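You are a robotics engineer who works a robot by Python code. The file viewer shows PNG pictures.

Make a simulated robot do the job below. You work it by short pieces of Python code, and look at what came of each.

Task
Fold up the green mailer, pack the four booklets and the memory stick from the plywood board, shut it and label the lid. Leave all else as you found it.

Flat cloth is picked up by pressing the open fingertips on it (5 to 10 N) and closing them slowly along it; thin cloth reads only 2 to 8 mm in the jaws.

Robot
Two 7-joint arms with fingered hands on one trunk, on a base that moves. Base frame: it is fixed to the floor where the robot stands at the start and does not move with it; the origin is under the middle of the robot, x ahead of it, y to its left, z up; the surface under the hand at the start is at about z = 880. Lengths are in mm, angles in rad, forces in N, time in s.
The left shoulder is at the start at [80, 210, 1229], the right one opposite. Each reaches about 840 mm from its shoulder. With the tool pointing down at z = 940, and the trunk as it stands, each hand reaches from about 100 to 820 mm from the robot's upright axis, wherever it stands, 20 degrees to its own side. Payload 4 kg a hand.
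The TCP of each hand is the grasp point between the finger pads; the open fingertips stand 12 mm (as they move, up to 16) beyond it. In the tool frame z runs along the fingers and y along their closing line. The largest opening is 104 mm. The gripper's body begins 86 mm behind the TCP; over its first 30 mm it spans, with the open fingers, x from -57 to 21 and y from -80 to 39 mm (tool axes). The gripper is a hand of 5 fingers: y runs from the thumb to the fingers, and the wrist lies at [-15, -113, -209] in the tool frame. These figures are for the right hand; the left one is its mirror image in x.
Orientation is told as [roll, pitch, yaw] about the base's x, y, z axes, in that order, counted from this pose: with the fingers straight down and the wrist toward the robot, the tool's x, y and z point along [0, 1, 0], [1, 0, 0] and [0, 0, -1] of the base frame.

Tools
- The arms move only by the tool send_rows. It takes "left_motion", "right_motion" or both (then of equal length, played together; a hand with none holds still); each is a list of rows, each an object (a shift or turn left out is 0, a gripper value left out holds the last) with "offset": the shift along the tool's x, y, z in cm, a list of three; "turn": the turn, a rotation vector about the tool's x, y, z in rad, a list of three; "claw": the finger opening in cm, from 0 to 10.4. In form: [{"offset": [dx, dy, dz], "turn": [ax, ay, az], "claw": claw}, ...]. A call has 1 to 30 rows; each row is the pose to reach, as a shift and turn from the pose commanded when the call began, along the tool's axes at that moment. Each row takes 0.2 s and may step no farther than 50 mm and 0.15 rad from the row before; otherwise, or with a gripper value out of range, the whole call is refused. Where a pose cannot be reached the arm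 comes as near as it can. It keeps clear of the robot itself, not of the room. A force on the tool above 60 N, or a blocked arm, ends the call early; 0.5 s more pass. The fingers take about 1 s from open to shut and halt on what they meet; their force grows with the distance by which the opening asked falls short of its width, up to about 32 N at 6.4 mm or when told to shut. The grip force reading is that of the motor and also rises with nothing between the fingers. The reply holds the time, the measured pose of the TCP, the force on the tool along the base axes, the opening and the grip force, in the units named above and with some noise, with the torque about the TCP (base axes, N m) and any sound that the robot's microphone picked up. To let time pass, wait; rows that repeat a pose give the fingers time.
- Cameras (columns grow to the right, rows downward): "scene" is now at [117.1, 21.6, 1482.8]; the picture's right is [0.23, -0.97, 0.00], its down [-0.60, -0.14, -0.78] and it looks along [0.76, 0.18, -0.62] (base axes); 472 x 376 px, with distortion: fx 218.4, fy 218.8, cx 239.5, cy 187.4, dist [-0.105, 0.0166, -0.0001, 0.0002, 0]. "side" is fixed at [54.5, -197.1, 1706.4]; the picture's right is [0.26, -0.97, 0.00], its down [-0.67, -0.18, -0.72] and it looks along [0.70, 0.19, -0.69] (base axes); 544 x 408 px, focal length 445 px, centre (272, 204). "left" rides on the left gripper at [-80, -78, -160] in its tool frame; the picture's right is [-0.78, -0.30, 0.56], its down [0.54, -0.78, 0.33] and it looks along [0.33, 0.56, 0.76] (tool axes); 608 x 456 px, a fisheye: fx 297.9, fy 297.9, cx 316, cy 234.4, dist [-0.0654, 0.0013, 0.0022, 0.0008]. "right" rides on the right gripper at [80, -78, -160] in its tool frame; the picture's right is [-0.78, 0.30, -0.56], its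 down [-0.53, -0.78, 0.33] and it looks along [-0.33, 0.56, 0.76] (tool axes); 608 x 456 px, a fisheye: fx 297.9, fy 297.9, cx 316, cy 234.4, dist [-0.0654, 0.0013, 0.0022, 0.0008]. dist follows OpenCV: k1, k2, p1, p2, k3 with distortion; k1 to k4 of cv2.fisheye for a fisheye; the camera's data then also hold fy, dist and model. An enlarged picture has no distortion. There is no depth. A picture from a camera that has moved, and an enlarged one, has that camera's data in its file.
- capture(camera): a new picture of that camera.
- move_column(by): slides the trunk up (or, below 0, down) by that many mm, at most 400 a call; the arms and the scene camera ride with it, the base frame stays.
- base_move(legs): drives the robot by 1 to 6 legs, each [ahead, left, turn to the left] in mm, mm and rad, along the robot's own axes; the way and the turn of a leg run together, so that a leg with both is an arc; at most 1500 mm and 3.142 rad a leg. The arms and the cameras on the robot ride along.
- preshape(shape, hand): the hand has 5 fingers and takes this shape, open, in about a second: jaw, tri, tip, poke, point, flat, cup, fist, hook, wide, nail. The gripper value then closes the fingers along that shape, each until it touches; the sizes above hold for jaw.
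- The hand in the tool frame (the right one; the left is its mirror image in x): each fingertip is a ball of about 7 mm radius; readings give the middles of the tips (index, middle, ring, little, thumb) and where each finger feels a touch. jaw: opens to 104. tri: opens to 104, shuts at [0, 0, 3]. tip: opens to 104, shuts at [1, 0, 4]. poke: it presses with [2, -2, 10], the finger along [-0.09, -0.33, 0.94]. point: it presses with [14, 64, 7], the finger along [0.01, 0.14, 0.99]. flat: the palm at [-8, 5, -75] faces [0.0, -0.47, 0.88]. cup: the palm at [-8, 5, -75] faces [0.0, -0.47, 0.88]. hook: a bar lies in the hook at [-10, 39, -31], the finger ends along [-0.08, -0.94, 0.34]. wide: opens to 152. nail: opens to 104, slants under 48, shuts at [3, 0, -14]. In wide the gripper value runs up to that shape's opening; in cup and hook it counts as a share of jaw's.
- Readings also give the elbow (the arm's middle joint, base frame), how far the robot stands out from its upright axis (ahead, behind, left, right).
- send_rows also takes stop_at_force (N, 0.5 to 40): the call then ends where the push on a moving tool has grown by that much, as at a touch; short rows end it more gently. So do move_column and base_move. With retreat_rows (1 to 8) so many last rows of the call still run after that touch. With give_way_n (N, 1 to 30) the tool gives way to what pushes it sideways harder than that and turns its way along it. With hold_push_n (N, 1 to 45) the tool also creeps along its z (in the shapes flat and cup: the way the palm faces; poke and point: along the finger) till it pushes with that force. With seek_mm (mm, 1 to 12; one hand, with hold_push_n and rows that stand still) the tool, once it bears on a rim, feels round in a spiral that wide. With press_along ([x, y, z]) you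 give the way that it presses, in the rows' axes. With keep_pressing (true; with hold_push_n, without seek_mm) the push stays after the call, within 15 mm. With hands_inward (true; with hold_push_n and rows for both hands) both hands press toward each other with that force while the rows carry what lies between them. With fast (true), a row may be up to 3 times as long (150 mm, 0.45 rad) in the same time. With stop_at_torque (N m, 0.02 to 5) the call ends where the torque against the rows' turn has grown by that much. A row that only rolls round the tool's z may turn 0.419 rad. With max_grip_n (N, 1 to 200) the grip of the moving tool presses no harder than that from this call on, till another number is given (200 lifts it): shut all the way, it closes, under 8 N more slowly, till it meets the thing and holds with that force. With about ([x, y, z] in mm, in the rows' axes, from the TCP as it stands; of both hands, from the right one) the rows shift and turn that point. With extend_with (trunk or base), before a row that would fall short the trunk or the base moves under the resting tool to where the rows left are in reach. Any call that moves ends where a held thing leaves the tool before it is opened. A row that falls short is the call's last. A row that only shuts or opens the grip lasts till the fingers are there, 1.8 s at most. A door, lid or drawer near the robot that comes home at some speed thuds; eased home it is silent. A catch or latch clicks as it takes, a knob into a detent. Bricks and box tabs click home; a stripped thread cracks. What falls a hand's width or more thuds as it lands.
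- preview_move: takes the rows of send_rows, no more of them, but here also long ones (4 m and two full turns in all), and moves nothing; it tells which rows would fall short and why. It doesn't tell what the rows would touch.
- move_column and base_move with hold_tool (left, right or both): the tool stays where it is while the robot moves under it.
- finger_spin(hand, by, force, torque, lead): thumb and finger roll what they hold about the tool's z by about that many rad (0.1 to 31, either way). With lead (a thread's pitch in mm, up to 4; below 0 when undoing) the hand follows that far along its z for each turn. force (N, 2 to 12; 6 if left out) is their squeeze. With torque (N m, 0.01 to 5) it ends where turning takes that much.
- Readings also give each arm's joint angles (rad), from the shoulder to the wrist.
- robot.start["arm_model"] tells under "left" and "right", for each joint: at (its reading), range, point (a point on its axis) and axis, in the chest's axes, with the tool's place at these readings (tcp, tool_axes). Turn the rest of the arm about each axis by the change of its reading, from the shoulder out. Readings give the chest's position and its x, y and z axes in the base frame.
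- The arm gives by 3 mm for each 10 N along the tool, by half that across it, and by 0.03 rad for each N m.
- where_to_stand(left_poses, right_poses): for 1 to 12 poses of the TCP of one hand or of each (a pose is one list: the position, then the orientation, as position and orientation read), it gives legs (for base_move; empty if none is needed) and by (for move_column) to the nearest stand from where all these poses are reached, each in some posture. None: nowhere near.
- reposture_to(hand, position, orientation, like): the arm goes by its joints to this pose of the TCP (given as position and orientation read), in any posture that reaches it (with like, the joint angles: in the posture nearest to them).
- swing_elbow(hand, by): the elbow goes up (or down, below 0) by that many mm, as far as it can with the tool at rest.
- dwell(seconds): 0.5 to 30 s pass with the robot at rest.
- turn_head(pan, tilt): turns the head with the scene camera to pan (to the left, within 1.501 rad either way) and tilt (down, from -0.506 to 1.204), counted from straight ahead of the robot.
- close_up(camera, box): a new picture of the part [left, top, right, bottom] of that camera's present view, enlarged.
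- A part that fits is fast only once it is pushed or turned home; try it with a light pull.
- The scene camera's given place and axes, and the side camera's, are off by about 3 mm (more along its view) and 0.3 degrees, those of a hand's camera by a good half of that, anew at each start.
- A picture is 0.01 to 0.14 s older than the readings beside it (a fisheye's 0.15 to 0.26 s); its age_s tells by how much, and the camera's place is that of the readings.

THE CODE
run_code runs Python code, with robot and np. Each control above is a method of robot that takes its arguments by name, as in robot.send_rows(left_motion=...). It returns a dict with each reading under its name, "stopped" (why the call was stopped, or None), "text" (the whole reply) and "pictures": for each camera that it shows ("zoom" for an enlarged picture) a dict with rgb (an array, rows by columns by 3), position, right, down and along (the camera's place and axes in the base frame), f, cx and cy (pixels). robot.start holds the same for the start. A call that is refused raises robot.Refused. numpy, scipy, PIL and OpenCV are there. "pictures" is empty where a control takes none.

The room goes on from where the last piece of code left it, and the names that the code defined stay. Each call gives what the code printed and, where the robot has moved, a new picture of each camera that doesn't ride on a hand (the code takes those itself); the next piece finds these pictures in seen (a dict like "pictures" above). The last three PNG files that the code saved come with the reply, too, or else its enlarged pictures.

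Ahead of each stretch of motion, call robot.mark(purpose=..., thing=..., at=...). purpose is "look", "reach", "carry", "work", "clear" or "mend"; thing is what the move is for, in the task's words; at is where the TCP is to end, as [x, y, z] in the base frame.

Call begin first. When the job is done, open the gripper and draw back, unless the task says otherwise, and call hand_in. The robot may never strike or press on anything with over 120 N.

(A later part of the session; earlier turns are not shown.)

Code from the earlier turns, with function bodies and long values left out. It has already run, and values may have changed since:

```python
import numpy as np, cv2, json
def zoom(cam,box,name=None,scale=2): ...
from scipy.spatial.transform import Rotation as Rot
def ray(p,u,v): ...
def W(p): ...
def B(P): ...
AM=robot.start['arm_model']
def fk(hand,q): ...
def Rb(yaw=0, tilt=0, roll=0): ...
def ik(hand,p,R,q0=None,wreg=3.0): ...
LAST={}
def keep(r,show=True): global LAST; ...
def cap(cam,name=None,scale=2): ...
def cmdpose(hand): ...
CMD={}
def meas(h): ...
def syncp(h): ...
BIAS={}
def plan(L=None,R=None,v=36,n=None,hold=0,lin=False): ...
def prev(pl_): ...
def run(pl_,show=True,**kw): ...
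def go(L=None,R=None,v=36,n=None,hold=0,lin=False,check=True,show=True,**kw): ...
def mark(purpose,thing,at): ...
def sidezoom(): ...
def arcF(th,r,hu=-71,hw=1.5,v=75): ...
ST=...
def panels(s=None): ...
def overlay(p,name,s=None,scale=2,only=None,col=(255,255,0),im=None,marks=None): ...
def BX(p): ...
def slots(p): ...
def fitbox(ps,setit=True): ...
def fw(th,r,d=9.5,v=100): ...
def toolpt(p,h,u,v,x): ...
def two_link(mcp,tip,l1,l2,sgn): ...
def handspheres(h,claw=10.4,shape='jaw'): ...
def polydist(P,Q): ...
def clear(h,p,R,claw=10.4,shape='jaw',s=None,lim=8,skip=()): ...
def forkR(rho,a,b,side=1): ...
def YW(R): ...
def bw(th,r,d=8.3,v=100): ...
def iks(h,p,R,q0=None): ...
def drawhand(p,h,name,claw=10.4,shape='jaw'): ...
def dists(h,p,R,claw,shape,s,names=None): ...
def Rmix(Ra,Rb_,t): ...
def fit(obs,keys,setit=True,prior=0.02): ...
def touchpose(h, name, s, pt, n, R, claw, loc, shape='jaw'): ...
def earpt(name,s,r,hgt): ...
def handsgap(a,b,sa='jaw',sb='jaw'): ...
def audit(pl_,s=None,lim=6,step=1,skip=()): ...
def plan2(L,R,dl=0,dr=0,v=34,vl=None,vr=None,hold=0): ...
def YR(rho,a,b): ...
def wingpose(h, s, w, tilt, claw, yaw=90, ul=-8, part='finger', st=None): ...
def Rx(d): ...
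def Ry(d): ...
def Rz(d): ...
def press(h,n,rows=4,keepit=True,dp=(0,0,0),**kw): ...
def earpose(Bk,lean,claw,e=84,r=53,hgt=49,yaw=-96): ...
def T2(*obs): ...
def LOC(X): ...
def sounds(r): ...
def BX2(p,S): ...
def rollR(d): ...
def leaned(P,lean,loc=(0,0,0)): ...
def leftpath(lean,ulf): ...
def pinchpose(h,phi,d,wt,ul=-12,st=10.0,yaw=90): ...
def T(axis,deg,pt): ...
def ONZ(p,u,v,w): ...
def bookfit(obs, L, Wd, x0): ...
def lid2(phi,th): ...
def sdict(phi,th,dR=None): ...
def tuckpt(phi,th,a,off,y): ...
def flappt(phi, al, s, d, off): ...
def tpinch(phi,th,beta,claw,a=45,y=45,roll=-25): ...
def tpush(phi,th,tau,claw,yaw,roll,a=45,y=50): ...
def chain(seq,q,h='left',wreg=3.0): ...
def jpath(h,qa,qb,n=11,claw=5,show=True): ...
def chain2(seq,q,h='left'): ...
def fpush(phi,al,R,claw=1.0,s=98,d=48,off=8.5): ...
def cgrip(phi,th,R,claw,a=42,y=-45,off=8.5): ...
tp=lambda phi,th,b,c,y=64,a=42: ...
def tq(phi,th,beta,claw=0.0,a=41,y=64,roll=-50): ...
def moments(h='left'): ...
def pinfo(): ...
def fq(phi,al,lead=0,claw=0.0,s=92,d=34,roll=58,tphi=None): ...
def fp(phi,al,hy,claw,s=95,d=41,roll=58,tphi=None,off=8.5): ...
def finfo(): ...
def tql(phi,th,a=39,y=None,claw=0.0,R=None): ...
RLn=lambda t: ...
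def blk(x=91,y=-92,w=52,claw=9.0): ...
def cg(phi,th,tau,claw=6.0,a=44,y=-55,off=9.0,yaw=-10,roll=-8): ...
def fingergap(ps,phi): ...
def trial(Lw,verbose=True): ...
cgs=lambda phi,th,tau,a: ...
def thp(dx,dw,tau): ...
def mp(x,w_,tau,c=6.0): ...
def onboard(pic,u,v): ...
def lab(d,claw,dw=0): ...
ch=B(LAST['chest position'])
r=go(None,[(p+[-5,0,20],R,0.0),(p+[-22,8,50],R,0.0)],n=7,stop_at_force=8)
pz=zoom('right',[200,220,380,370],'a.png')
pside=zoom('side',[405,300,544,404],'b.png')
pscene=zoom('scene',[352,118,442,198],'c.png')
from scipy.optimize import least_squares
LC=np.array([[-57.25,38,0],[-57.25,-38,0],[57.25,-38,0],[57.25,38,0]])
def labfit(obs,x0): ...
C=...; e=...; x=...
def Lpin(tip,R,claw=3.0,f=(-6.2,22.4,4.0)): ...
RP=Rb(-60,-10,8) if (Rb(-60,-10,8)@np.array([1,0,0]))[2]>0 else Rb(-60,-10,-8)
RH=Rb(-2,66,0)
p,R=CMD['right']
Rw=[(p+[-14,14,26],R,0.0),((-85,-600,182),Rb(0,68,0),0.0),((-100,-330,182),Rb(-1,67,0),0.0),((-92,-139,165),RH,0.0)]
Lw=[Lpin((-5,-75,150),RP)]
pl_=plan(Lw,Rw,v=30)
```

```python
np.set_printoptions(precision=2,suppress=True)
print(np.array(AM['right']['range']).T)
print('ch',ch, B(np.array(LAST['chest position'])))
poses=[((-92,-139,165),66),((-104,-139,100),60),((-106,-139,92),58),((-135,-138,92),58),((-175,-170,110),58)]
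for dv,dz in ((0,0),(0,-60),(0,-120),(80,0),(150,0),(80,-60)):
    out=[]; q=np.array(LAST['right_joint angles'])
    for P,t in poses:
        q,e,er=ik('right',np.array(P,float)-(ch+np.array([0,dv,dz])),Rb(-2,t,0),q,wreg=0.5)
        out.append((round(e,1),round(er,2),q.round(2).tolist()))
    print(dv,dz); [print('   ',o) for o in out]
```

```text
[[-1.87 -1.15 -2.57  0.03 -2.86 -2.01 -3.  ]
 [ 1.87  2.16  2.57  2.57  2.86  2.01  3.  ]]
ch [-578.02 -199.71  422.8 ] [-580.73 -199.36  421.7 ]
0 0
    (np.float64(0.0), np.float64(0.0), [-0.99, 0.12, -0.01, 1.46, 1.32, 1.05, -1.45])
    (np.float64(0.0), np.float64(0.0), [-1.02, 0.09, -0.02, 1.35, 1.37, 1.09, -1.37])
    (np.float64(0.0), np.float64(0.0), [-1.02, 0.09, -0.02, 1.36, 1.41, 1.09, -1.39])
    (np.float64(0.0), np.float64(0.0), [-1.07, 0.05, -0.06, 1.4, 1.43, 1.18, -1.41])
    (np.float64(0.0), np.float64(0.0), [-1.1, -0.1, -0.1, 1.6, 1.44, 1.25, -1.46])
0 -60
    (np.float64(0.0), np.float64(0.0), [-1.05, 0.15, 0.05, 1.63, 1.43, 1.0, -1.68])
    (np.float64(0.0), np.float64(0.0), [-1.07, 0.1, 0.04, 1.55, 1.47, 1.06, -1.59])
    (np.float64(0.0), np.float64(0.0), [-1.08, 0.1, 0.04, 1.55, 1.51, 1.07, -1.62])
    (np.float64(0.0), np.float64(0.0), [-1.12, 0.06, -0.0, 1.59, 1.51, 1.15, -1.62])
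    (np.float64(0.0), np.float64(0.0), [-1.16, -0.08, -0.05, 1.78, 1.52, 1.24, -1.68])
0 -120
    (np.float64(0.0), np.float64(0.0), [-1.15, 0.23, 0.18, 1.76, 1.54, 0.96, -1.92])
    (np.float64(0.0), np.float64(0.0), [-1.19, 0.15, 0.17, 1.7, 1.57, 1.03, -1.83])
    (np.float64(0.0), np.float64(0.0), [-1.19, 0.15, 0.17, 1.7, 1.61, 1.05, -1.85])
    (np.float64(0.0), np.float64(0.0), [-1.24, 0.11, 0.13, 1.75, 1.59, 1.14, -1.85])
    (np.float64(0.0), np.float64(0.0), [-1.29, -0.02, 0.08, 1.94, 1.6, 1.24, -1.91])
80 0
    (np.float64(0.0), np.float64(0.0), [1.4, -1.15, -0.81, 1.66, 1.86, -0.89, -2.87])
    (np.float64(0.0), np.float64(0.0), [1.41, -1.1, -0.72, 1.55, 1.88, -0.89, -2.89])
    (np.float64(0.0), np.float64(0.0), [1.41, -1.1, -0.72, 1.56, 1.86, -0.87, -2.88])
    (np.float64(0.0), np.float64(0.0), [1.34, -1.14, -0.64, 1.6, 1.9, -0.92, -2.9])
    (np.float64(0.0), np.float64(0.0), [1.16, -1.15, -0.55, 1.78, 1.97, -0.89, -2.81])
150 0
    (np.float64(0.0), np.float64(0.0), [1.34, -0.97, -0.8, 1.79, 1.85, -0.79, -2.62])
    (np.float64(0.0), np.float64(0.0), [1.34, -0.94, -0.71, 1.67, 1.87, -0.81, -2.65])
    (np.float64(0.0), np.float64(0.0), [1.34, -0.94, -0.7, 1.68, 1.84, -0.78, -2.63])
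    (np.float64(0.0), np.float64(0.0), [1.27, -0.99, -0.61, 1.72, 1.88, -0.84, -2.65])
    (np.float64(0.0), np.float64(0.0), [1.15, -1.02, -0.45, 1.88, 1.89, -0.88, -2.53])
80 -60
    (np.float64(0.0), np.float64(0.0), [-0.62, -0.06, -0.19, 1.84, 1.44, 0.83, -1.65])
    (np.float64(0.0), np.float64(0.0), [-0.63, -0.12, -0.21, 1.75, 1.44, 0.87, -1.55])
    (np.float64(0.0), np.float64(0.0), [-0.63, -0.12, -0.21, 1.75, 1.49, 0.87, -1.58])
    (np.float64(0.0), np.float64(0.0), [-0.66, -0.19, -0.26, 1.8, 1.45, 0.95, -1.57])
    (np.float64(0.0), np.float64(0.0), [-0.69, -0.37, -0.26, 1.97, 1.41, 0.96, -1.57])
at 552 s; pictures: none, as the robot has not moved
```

```python
lo,hi=np.array(AM['right']['range']).T
def track(dv,dz,du=0):
    q=np.array(LAST['right_joint angles']); c=ch+np.array([du,dv,dz])
    p0=meas('right')[0]-ch
    path=[(p0+(np.array((-92,-139,165.))-c-p0)*t,68-2*t) for t in np.linspace(0,1,14)[1:]]+[(np.array(P,float)-c,t) for P,t in poses[1:]]
    out=[]
    for P,t in path:
        R_=Rb(-2,t,0)
        def res(x):
            pp,RR,_,_=fk('right',x)
            return np.r_[pp-P,200*Rot.from_matrix(RR@R_.T).as_rotvec(),2*(x-q),0.8*((x-(lo+hi)/2)/((hi-lo)/2))**4]
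        s=least_squares(res,np.clip(q,lo+1e-3,hi-1e-3),bounds=(lo,hi)); q=s.x
        out.append((round(float(np.linalg.norm(s.fun[:6])),1),round(float(np.minimum(q-lo,hi-q).min()),2),q.round(2).tolist(),(fk('right',q)[2]+c).round() if np.shape(fk('right',q)[2])==(3,) else None))
    return out
for dv,dz in ((0,0),(0,-80),(150,0),(220,0),(280,0)):
    o=track(dv,dz); print(dv,dz)
    for x in (o[6],o[12],o[14],o[16]): print('    ',x)
```

```text
0 0
     (0.1, 0.05, [0.38, -0.29, -0.25, 1.75, 2.81, -0.36, -2.87], None)
     (19.8, 0.0, [1.36, -1.15, -0.9, 1.53, 1.93, -0.85, -3.0], None)
     (18.0, 0.0, [1.42, -1.15, -0.76, 1.42, 1.87, -0.89, -3.0], None)
     (16.5, 0.0, [1.11, -1.15, -0.68, 1.64, 2.09, -0.85, -3.0], None)
0 -80
     (0.1, 0.22, [0.38, -0.29, -0.27, 1.89, 2.64, -0.22, -2.71], None)
     (21.5, 0.0, [1.22, -1.15, -1.13, 1.75, 1.96, -0.53, -3.0], None)
     (20.8, 0.0, [1.22, -1.15, -1.0, 1.68, 1.98, -0.55, -3.0], None)
     (25.1, 0.0, [0.91, -1.15, -0.88, 1.91, 2.13, -0.51, -3.0], None)
150 0
     (0.1, 0.3, [-0.08, -0.24, 0.38, 1.71, 2.56, -0.42, -2.45], None)
     (0.0, 0.06, [1.01, -0.7, -0.87, 1.79, 2.41, -0.48, -2.94], None)
     (0.0, 0.15, [1.06, -0.75, -0.77, 1.68, 2.28, -0.53, -2.85], None)
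     (0.0, 0.25, [0.86, -0.9, -0.48, 1.88, 2.2, -0.65, -2.7], None)
220 0
     (0.0, 0.47, [-0.22, -0.21, 0.63, 1.66, 2.4, -0.49, -2.24], None)
     (0.0, 0.19, [0.73, -0.5, -0.6, 1.85, 2.54, -0.38, -2.81], None)
     (0.0, 0.3, [0.79, -0.55, -0.55, 1.74, 2.39, -0.43, -2.7], None)
     (0.0, 0.41, [0.65, -0.74, -0.25, 1.92, 2.26, -0.58, -2.5], None)
280 0
     (0.0, 0.63, [-0.29, -0.15, 0.83, 1.61, 2.23, -0.59, -2.07], None)
     (0.0, 0.28, [0.39, -0.39, -0.2, 1.86, 2.58, -0.36, -2.64], None)
     (0.0, 0.41, [0.47, -0.43, -0.21, 1.75, 2.45, -0.39, -2.56], None)
     (0.0, 0.52, [0.41, -0.64, 0.03, 1.91, 2.32, -0.55, -2.35], None)
at 552 s; pictures: none, as the robot has not moved
```

```python
p,R=CMD['right']
Rw=[(p+[-12,12,26],R,0.0),((-80,-610,180),Rb(-0.5,68,0),0.0),((-95,-362,175),Rb(-2,66,0),0.0)]
pl_=plan(None,Rw,v=32)
if prev(pl_):
    mark('carry','label',(-95,-142,175))
    r=run(pl_)
    print([l for l in r['text'].split('\n') if 'right_' in l and ('finger' in l or 'touch' in l) or 'sound' in l or 'robot x' in l or 'stands' in l])
    pz=zoom('right',[200,220,380,370],'a.png')
    ps=cap('side','b.png')
```

```text
preview: every row is in reach
t=555.9 stopped=None
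 L p=[-95.16 -25.28 150.8 ] rpy=[-10.26  -9.91 -34.92] F=[ 0.35 -0.08 -0.1 ] w=29.6 g=0.1 q=[-0.46, 0.58, 0.95, 1.8, 0.34, -1.87, -0.89] elb=[-370.  -73.  166.]
 R p=[ -96.29 -363.88  177.4 ] rpy=[ -0.   -65.83  -2.03] F=[ 0.14 -0.37 -0.7 ] w=2.0 g=12.1 q=[0.56, -0.46, -0.49, 1.91, 2.73, -0.31, -2.94] elb=[-633. -338.  161.]
  * right_touch: [[8.1, 1.6, 3.1], [-8.8, 3.8, 3.1], None, None, [1.1, 2.2, 1.7]]
  * right joints allow a turn about the tool's z of: [0.0, -2.269]
['right_fingertips: [[8.2, 6.1, 2.8], [-9.3, 8.8, 3.2], [-24.7, -3.2, -66.0], [-36.5, -6.3, -71.0], [-0.4, -2.6, 2.0]]', 'right_touch: [[8.1, 1.6, 3.1], [-8.8, 3.8, 3.1], -, -, [1.1, 2.2, 1.7]]', 'robot x, y, heading: [132.9, 290.1, -0.361]', 'stands out: [554.0, 270.0, 357.0, 299.0]']
at 556 s; pictures: scene, side, a.png, b.png
```

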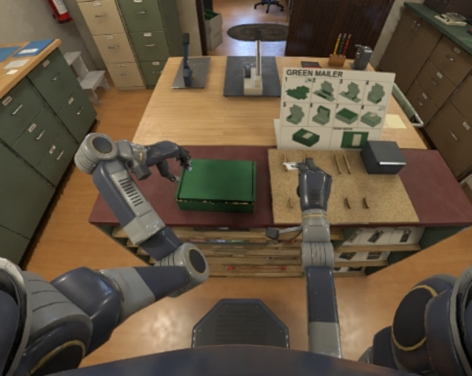

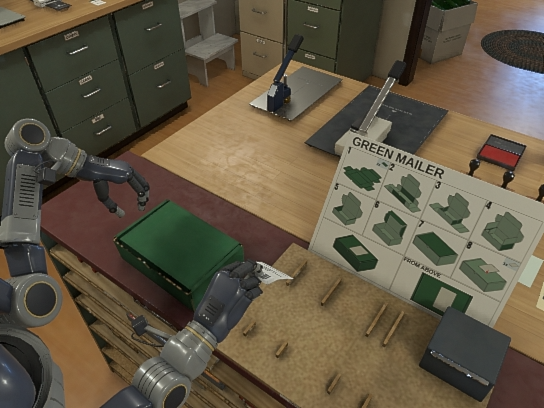

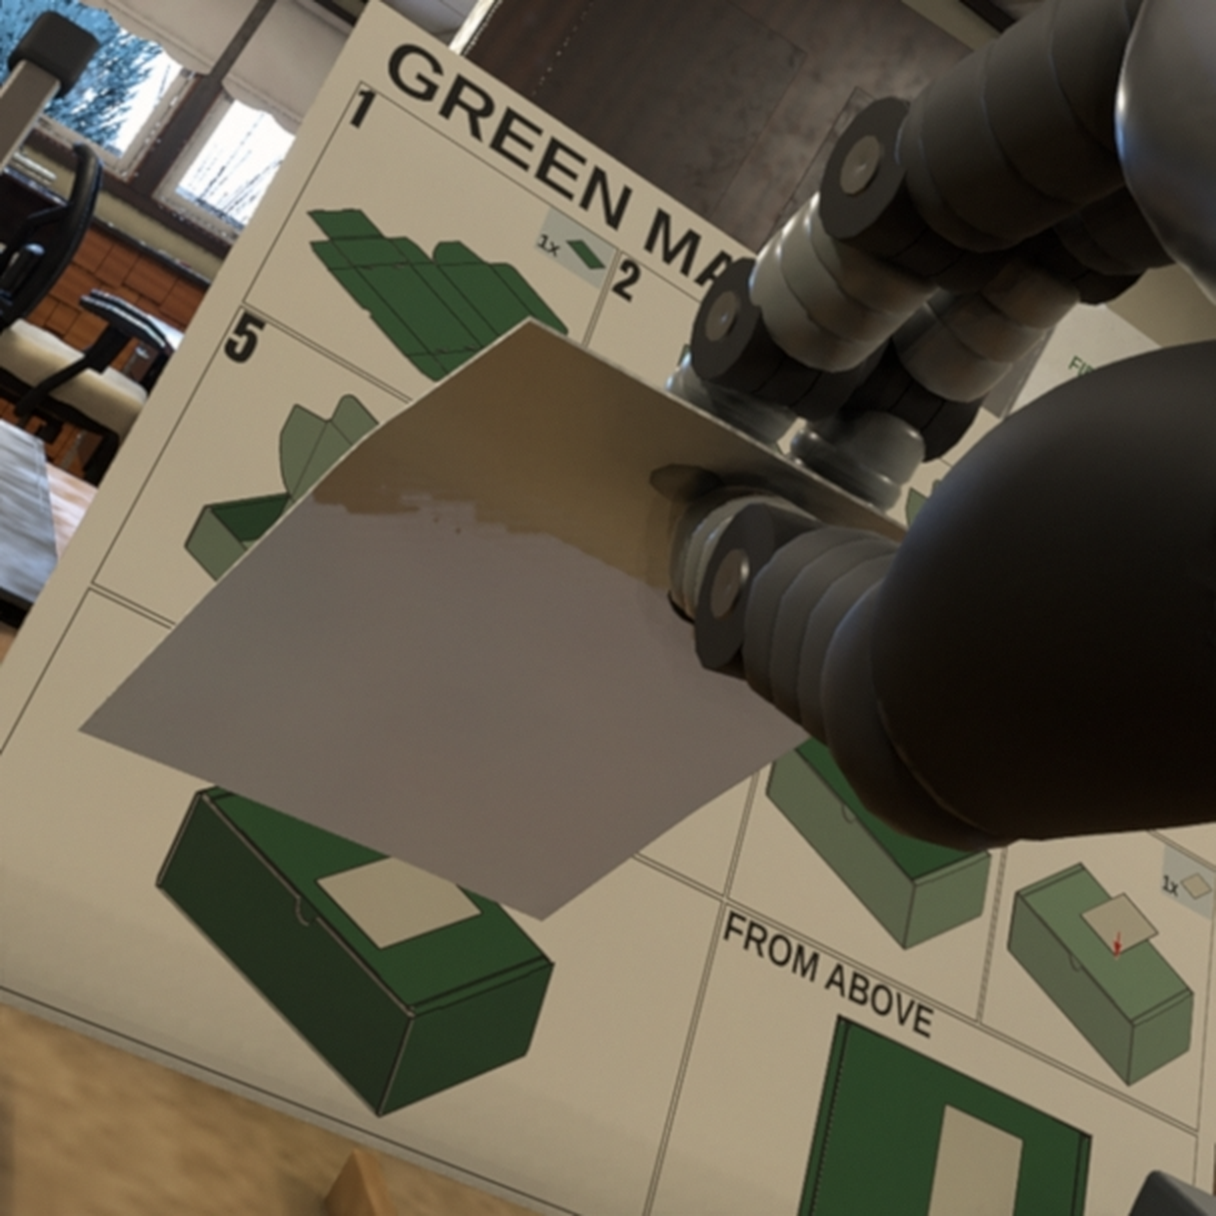

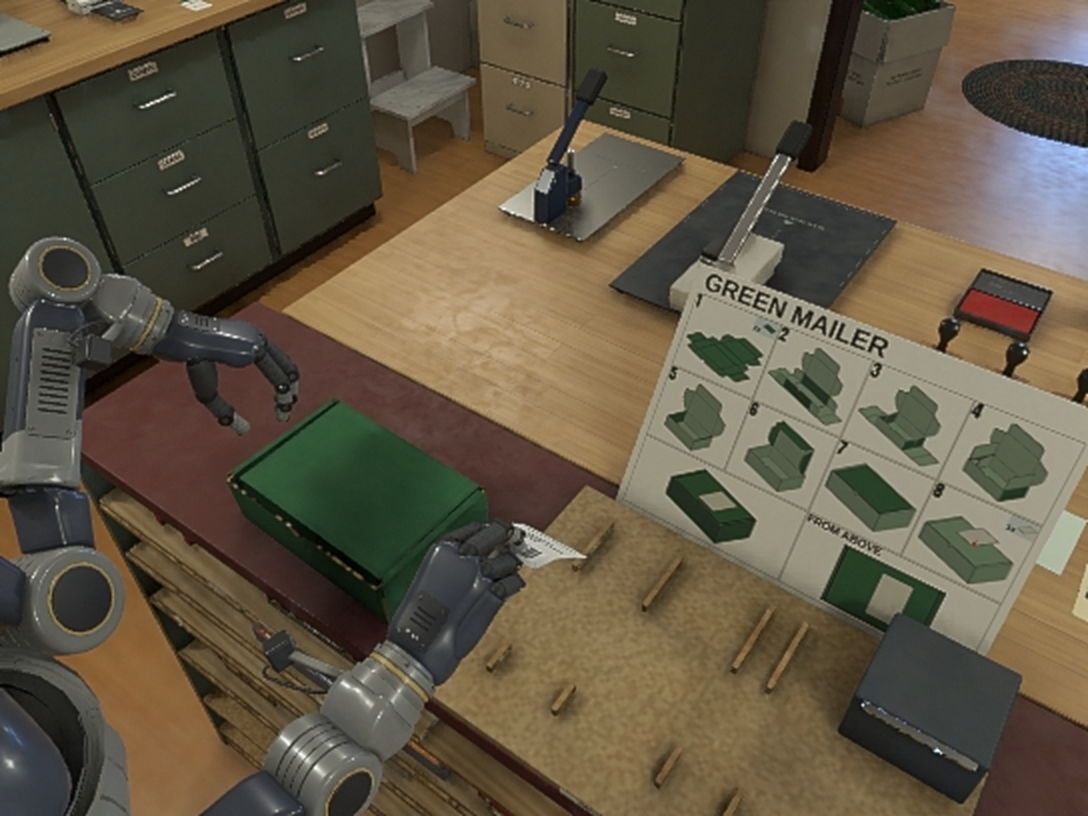

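```python
pside=zoom('side',[215,235,315,310],'a.png')
pscene=zoom('scene',[262,135,342,199],'b.png')
p,R=meas('right')
# far corners from the hand camera alone, using the 76 mm width
for (u,v,xx) in ((80,730,36.4),(542,919,-39.6),(530,319,36.4)):
    o,d=ray(pz,u/2-.25,v/2-.25); o2=B(o); d2=B(o+d)-o2; ot=(o2-p)@R; dt=d2@R
    t=(xx-ot[0])/dt[0]; print('tool',ot+t*dt,'table',o2+t*d2)
```

```text
tool [ 36.4  -31.73  98.58] table [ -18.1  -330.23  108.1 ]
tool [-39.6  -27.32 102.79] table [ -15.15 -406.38  110.39]
tool [ 36.4   -1.47 -13.46] table [-107.88 -327.04  181.57]
at 556 s; pictures: a.png, b.png
```

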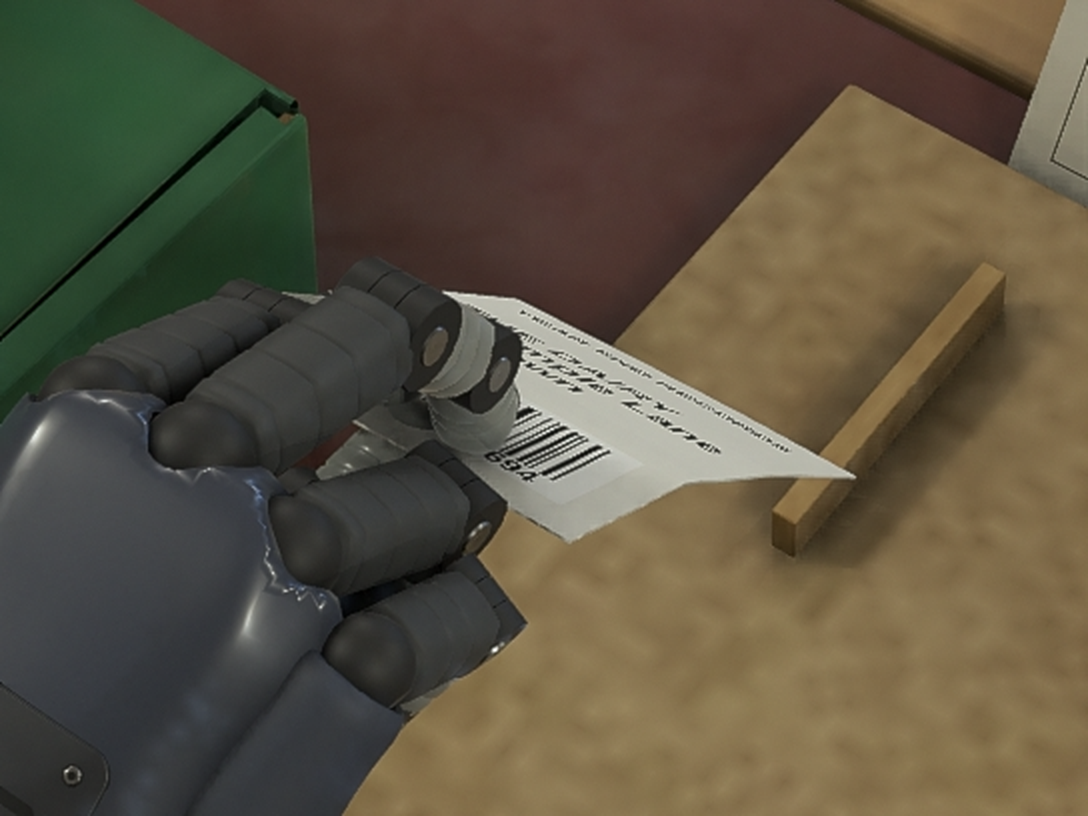

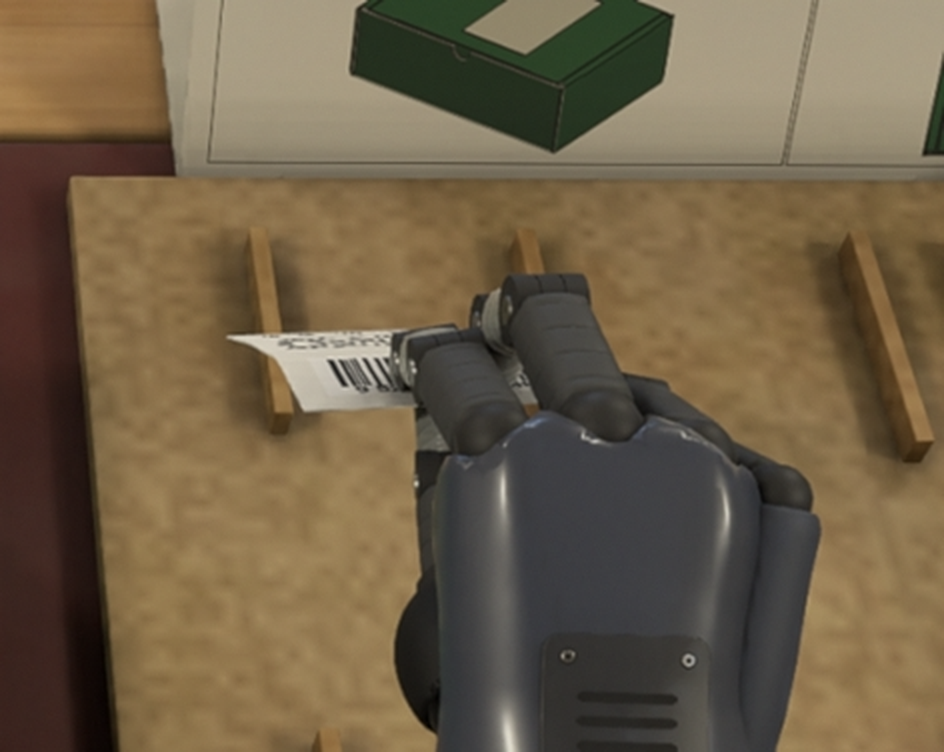

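```python
mark('carry','label',(-95,-142,175))
r=robot.base_move(legs=[[0,220,0]],hold_tool='left'); keep(r)
print([l for l in r['text'].split('\n') if 'right_' in l and ('finger' in l or 'touch' in l) or 'sound' in l or 'robot x' in l or 'stands' in l or 'chest p' in l])
ch=B(np.array(r['chest position'])); print(ch)
print(BIAS)
for h in ('left','right'): print(h,meas(h)[0],CMD[h][0],B(cmdpose(h)[0]))
pz=zoom('right',[170,220,380,400],'a.png')
pside=zoom('side',[100,170,280,310],'b.png')
pl=cap('left','c.png')
```

```text
t=561.6 stopped=None
 L p=[-95.52 -25.74 150.8 ] rpy=[-10.26  -9.91 -34.92] F=[-1.54  0.37  0.3 ] w=29.6 g=0.0 q=[-1.01, 0.57, 0.81, 1.74, 0.08, -1.46, -0.41] elb=[-434.   97.  167.]
 R p=[ -97.87 -144.36  175.9 ] rpy=[  0.11 -65.83  -2.03] F=[ 0.12 -0.6   0.  ] w=0.8 g=11.9 q=[0.52, -0.46, -0.47, 1.91, 2.79, -0.3, -2.99] elb=[-636. -124.  162.]
  * right_touch: [[8.8, 1.4, 2.7], [-9.5, 1.5, 2.0], None, None, [-0.8, 0.9, 2.8]]
['right_fingertips: [[7.5, 6.8, 4.5], [-9.9, 7.5, 2.1], [-24.7, -3.2, -66.0], [-36.5, -6.3, -71.0], [-0.4, -2.6, 2.0]]', 'right_touch: [[8.8, 1.4, 2.7], [-9.5, 1.5, 2.0], -, -, [-0.8, 0.9, 2.8]]', 'robot x, y, heading: [207.9, 495.9, -0.36]', 'stands out: [554.0, 270.0, 299.0, 299.0]', 'chest position: [210.4, 494.6, 1302.3]']
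[-582.17   19.25  422.3 ]
{'left': array([ 0.94,  1.29, -0.55]), 'right': array([ 1.45,  0.85, -0.36])}
left [-95.52 -25.74 150.8 ] [-92.86 -25.4  150.  ] [-94.84 -26.49 150.58]
right [ -97.87 -144.36  175.9 ] [ -95. -362.  175.] [ -98.47 -143.04  175.52]
at 562 s; pictures: scene, side, a.png, b.png, c.png
```

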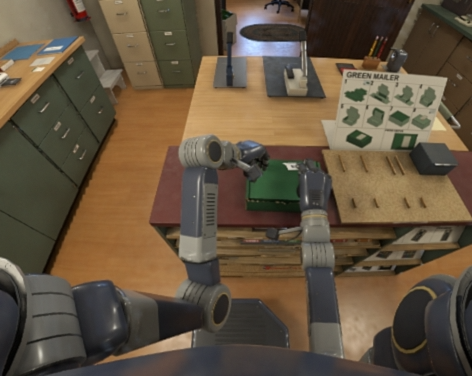

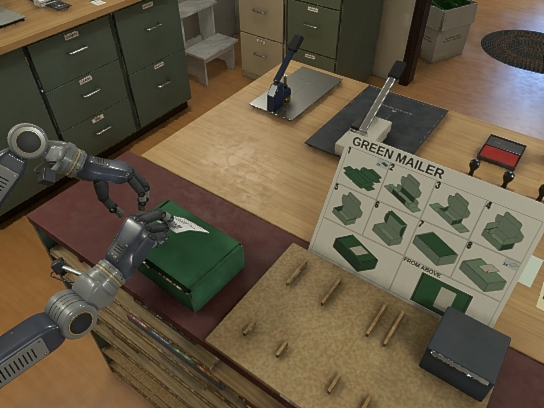

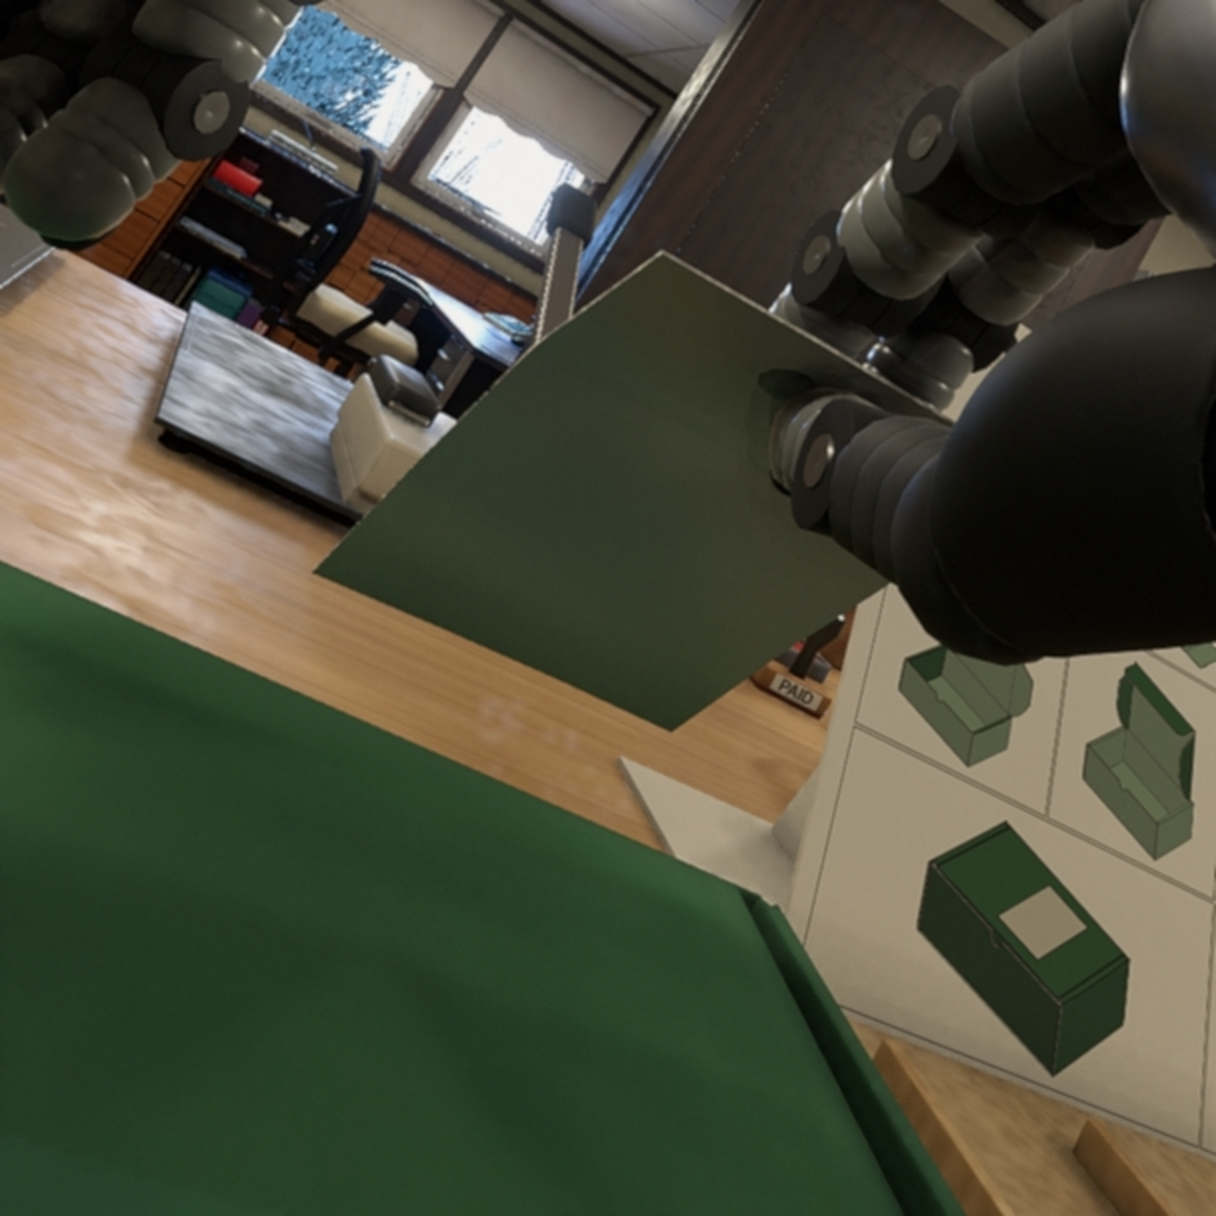

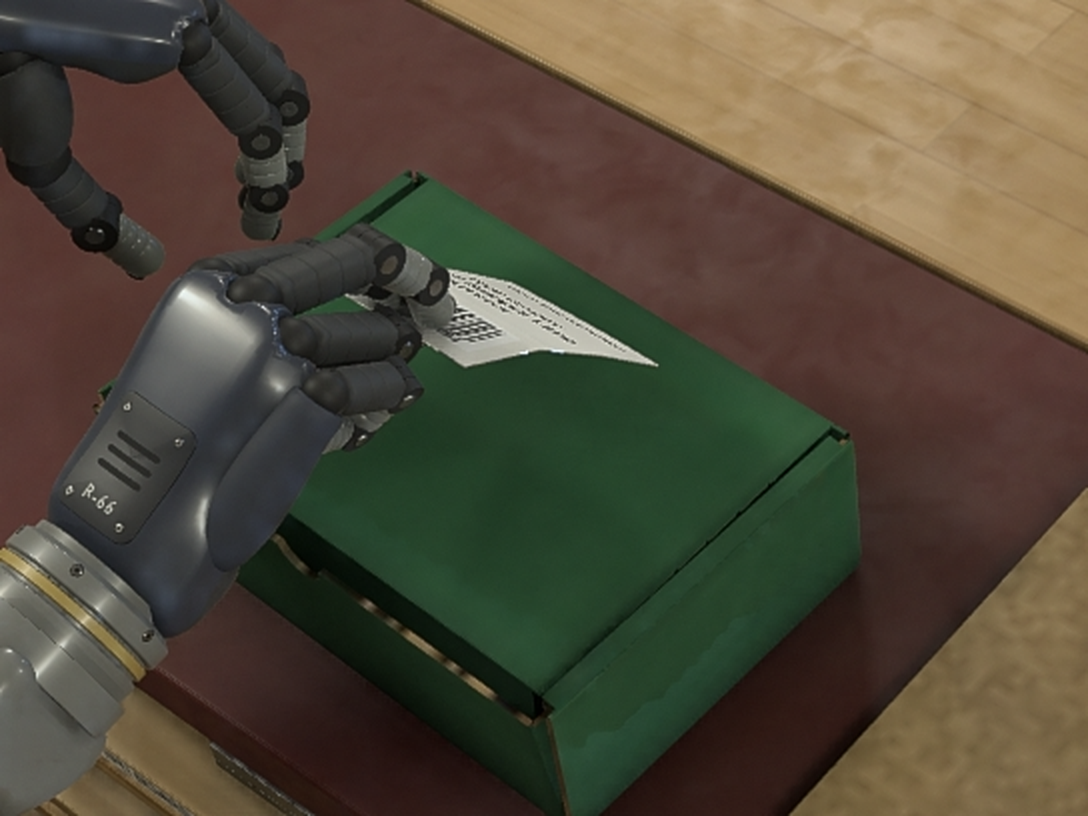

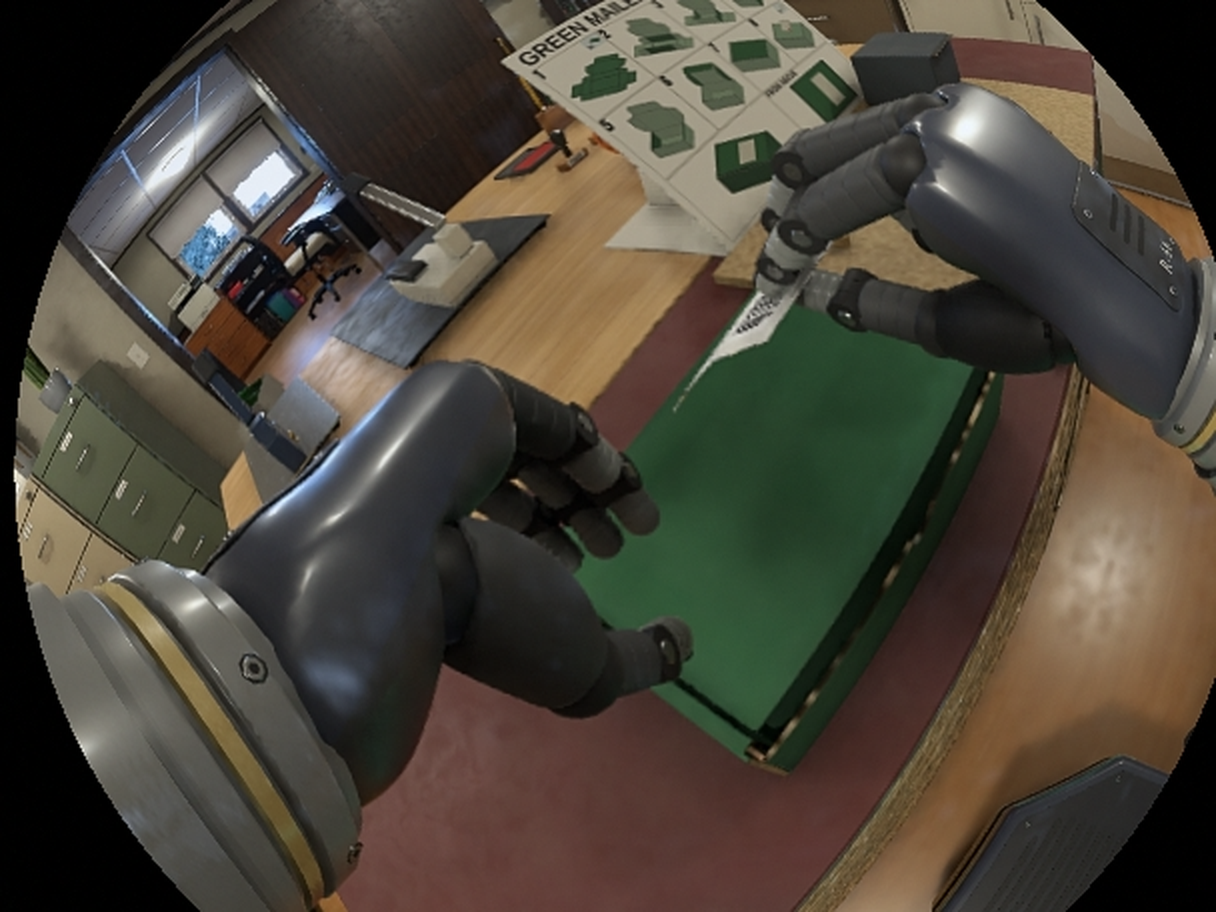

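```python
syncp('left'); syncp('right')
plz=zoom('left',[310,110,440,230],'a.png')
pscene=zoom('scene',[235,135,335,220],'b.png')
overlay(pside,'c.png',only=('lid',))
print('far-right',T2((pz,671,731),(pside,658,365)))
print('near-right side',[ONZ(pside,466,367,w).round(1) for w in (180,184,188)])
```

```text
far-right (array([ -23.74, -183.41,  108.75]), [0.5, 0.5])
near-right side [array([-108.1, -181.5,  180. ]), array([-110.4, -184.6,  184. ]), array([-112.7, -187.7,  188. ])]
at 562 s; pictures: scene, side, a.png, b.png, c.png
```

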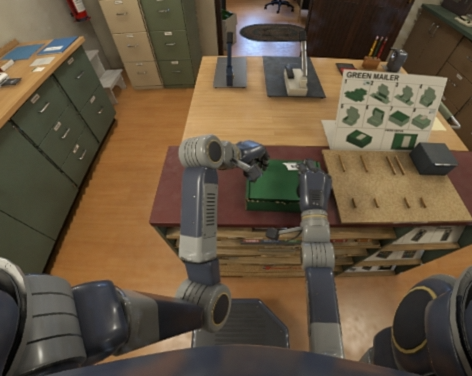

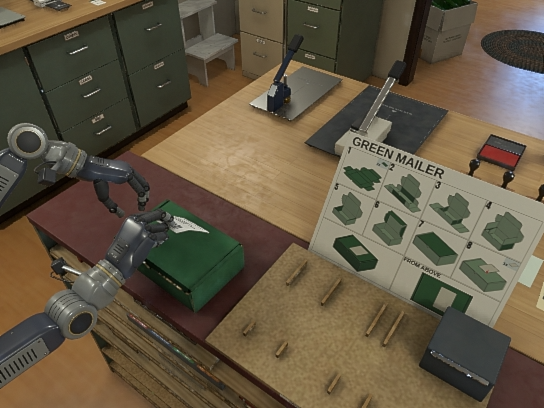

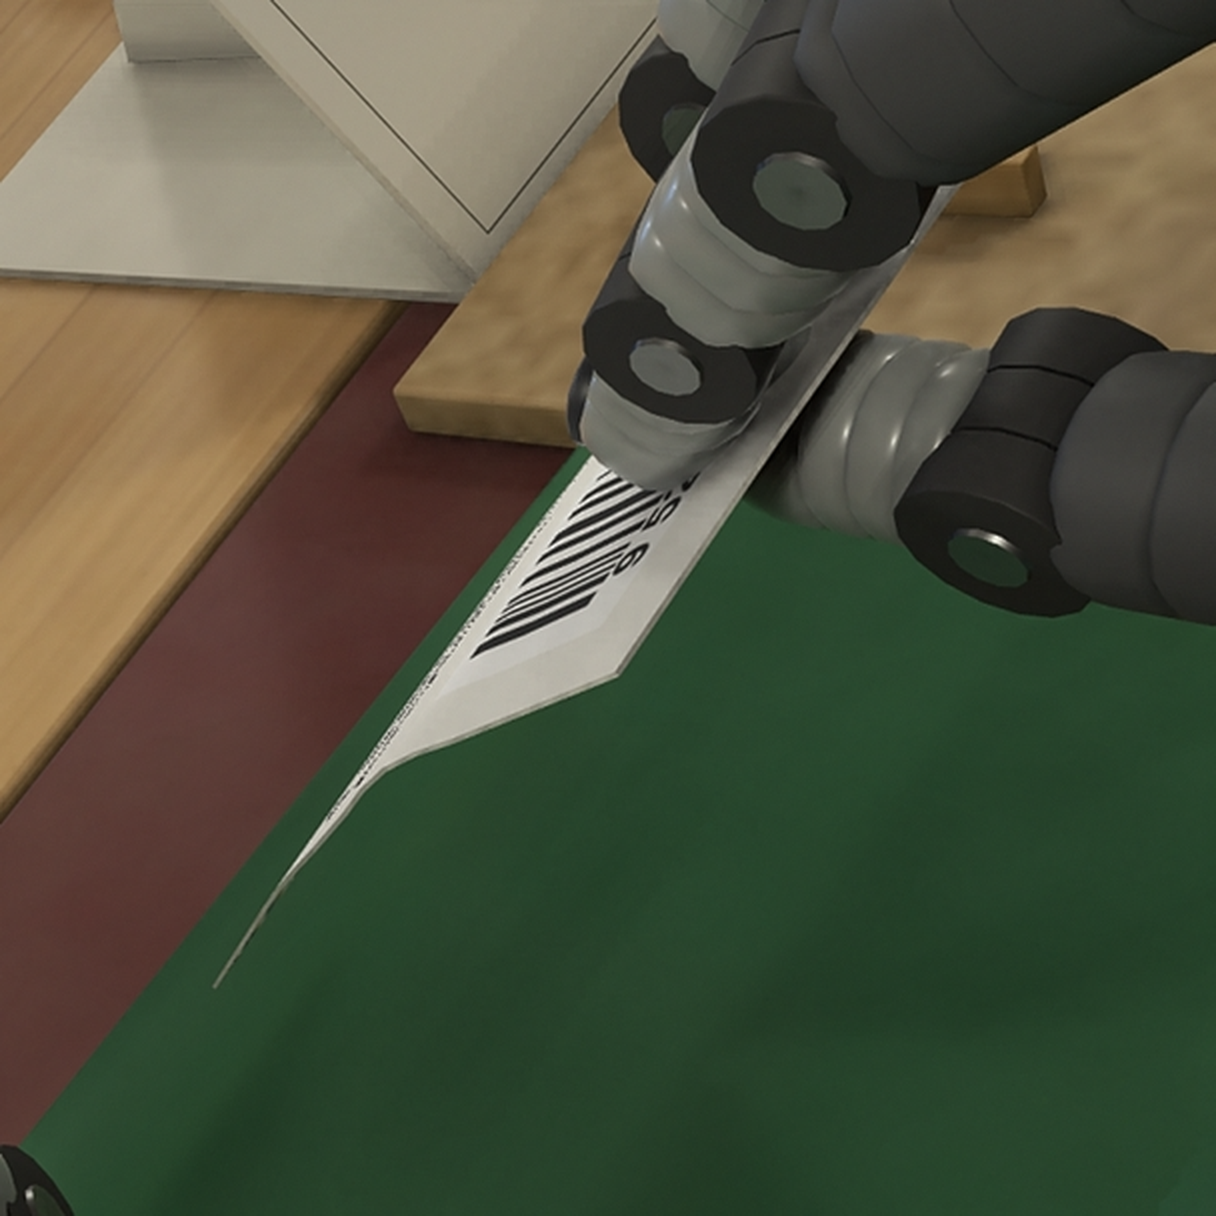

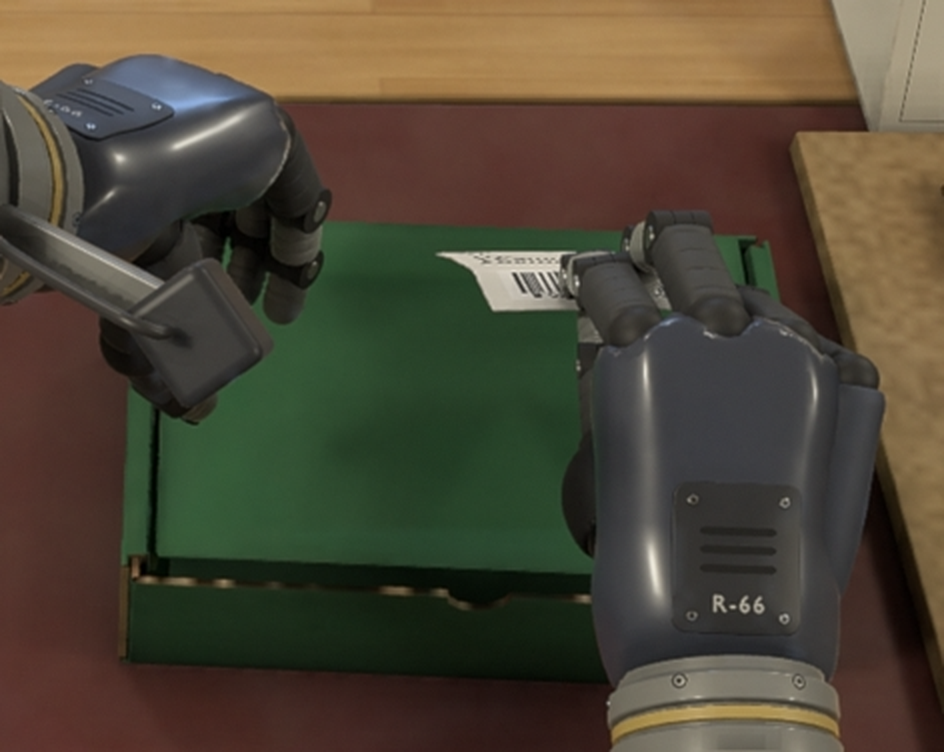

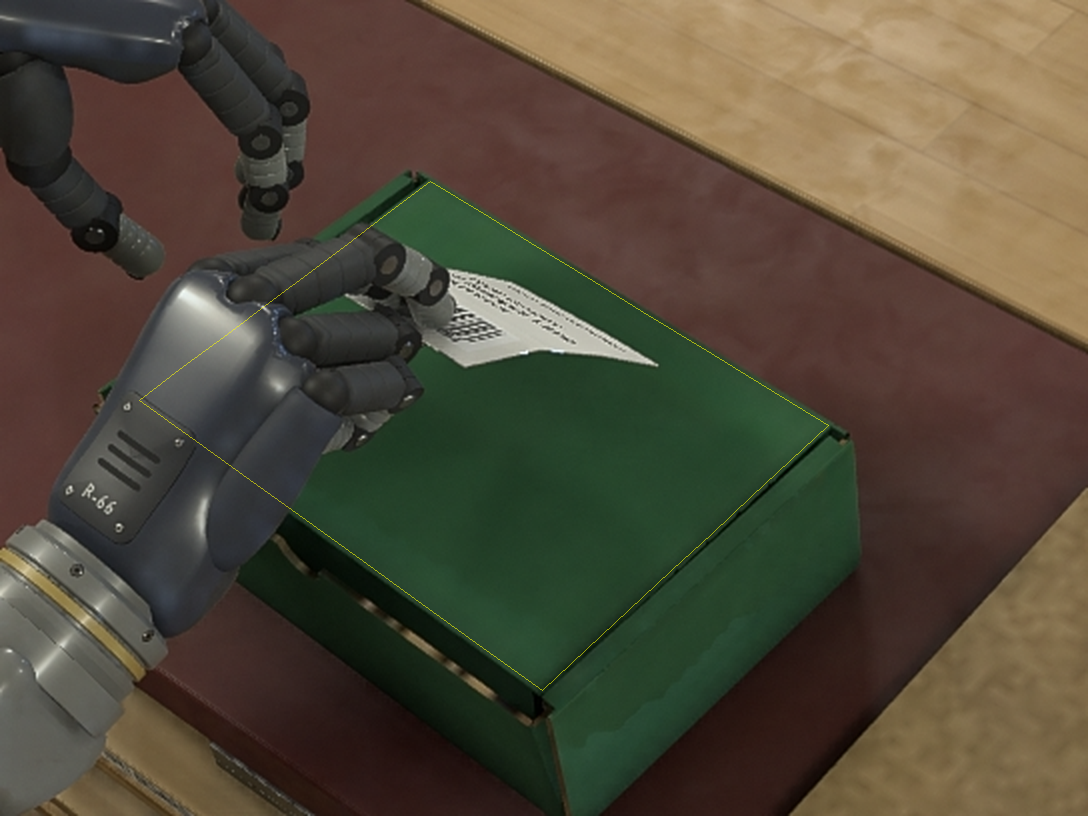

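```python
NL=T2((pz,663,251),(plz,619,678)); H1=T2((pz,531,346),(plz,384,770)); FL=T2((pz,314,572),(plz,213,988)); FRr=T2((pz,671,731),(pside,658,365))
print('NL',NL,T2((pz,663,251),(plz,619,678),(pscene,492,311))); print('H1',H1); print('FL',FL,T2((pz,314,572),(plz,213,988),(pscene,437,254))); print('FR',FRr)
p,R=meas('right')
for n,X in (('NL',NL),('H1',H1),('FL',FL),('FR',FRr)): print(n,(X[0]-p)@R, X[0]-p)
print('far edge yaw',np.degrees(np.arctan2(-(FL[0]-FRr[0])[0],(FL[0]-FRr[0])[1])),'len',np.linalg.norm(FL[0]-FRr[0]))
print('left edge yaw',np.degrees(np.arctan2((FL[0]-NL[0])[1],(FL[0]-NL[0])[0])))
for t in (66,60):
    pl_=plan(None,[((-80,-139,143),Rb(-2,(66+t)/2+1,0),0),((-96,-138,115),Rb(-2,t+1,0),0),((-104,-138,96),Rb(-2,t,0),0)],v=14); prev(pl_)
```

```text
NL (array([-106.84, -107.29,  180.48]), [0.2, 0.2]) (array([-105.22, -109.11,  180.23]), [1.2, 1.6, 2.2])
H1 (array([ -74.05, -107.69,  160.97]), [0.1, 0.1])
FL (array([ -21.16, -108.99,  107.3 ]), [0.6, 0.6]) (array([ -18.87, -111.32,  106.3 ]), [1.4, 2.3, 3.2])
FR (array([ -23.74, -183.41,  108.75]), [0.5, 0.5])
NL [ 36.75  -0.03 -11.18] [-8.97 37.07  4.58]
H1 [37.44 -4.41 26.72] [ 23.82  36.67 -14.93]
FL [ 37.87 -31.72  96.95] [ 76.7   35.37 -68.6 ]
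FR [-36.58 -30.37  96.27] [ 74.13 -39.04 -67.15]
far edge yaw -1.9799988954827021 len 74.46943876018543
left edge yaw -1.1396182286131276
preview: right hand would fall short: row 4, 5, 6, 7, 8 (row 4: the arm would meet the robot's body; short by 6.0 mm and 0.0 rad; another posture of the arm reaches the last pose; with extend_with the robot looks for a place from which the rows are in reach)
preview: right hand would fall short: row 6, 7 (row 6: the arm would meet the robot's body; short by 6.0 mm and 0.0 rad; another posture of the arm reaches the last pose; with extend_with the robot looks for a place from which the rows are in reach)
at 562 s; pictures: scene, side
```

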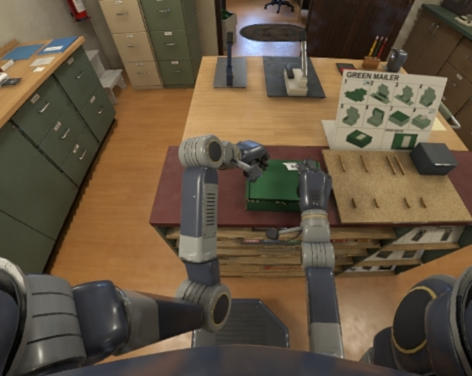

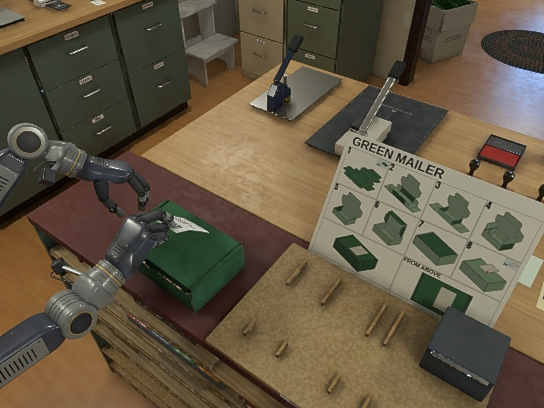

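```python
def Lset(tip,yaw,tilt,roll,claw,f): 
    R=Rb(yaw,tilt,roll); return (np.array(tip,float)-R@np.array(f),R,claw)
for dz in (30,50,80,120):
    z=np.array([0,0,dz]); print('--- trunk lower by',dz)
    Rw=[(np.array((-80,-139,143))+z,Rb(-2,63,0),0),(np.array((-96,-138,115))+z,Rb(-2,60,0),0),(np.array((-104,-138,91))+z,Rb(-2,58,0),0),(np.array((-104,-138,98))+z,Rb(-2,58,0),0.8),(np.array((-135,-137,100))+z,Rb(-2,58,0),0.8),(np.array((-160,-200,130))+z,Rb(-2,58,0),0.8)]
    prev(plan(None,Rw,v=20))
    for yaw,tilt in ((-60,-8),(-45,0),(-60,12)):
        Lw=[Lset(np.array((-30,-110,125))+z,yaw,tilt,0,3,(0,22,4)),Lset(np.array((-22,-142,83))+z,yaw,tilt,0,3,(0,22,4))]
        print('   left',yaw,tilt,end=' '); prev(plan(Lw,None,v=20))
```

```text
--- trunk lower by 30
preview: every row is in reach
   left -60 -8 preview: every row is in reach
   left -45 0 preview: every row is in reach
   left -60 12 preview: every row is in reach
--- trunk lower by 50
preview: every row is in reach
   left -60 -8 preview: every row is in reach
   left -45 0 preview: every row is in reach
   left -60 12 preview: every row is in reach
--- trunk lower by 80
preview: every row is in reach
   left -60 -8 preview: every row is in reach
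   left -45 0 preview: every row is in reach
   left -60 12 preview: every row is in reach
--- trunk lower by 120
preview: every row is in reach
   left -60 -8 preview: every row is in reach
   left -45 0 preview: every row is in reach
   left -60 12 preview: every row is in reach
at 562 s; pictures: scene, side
```

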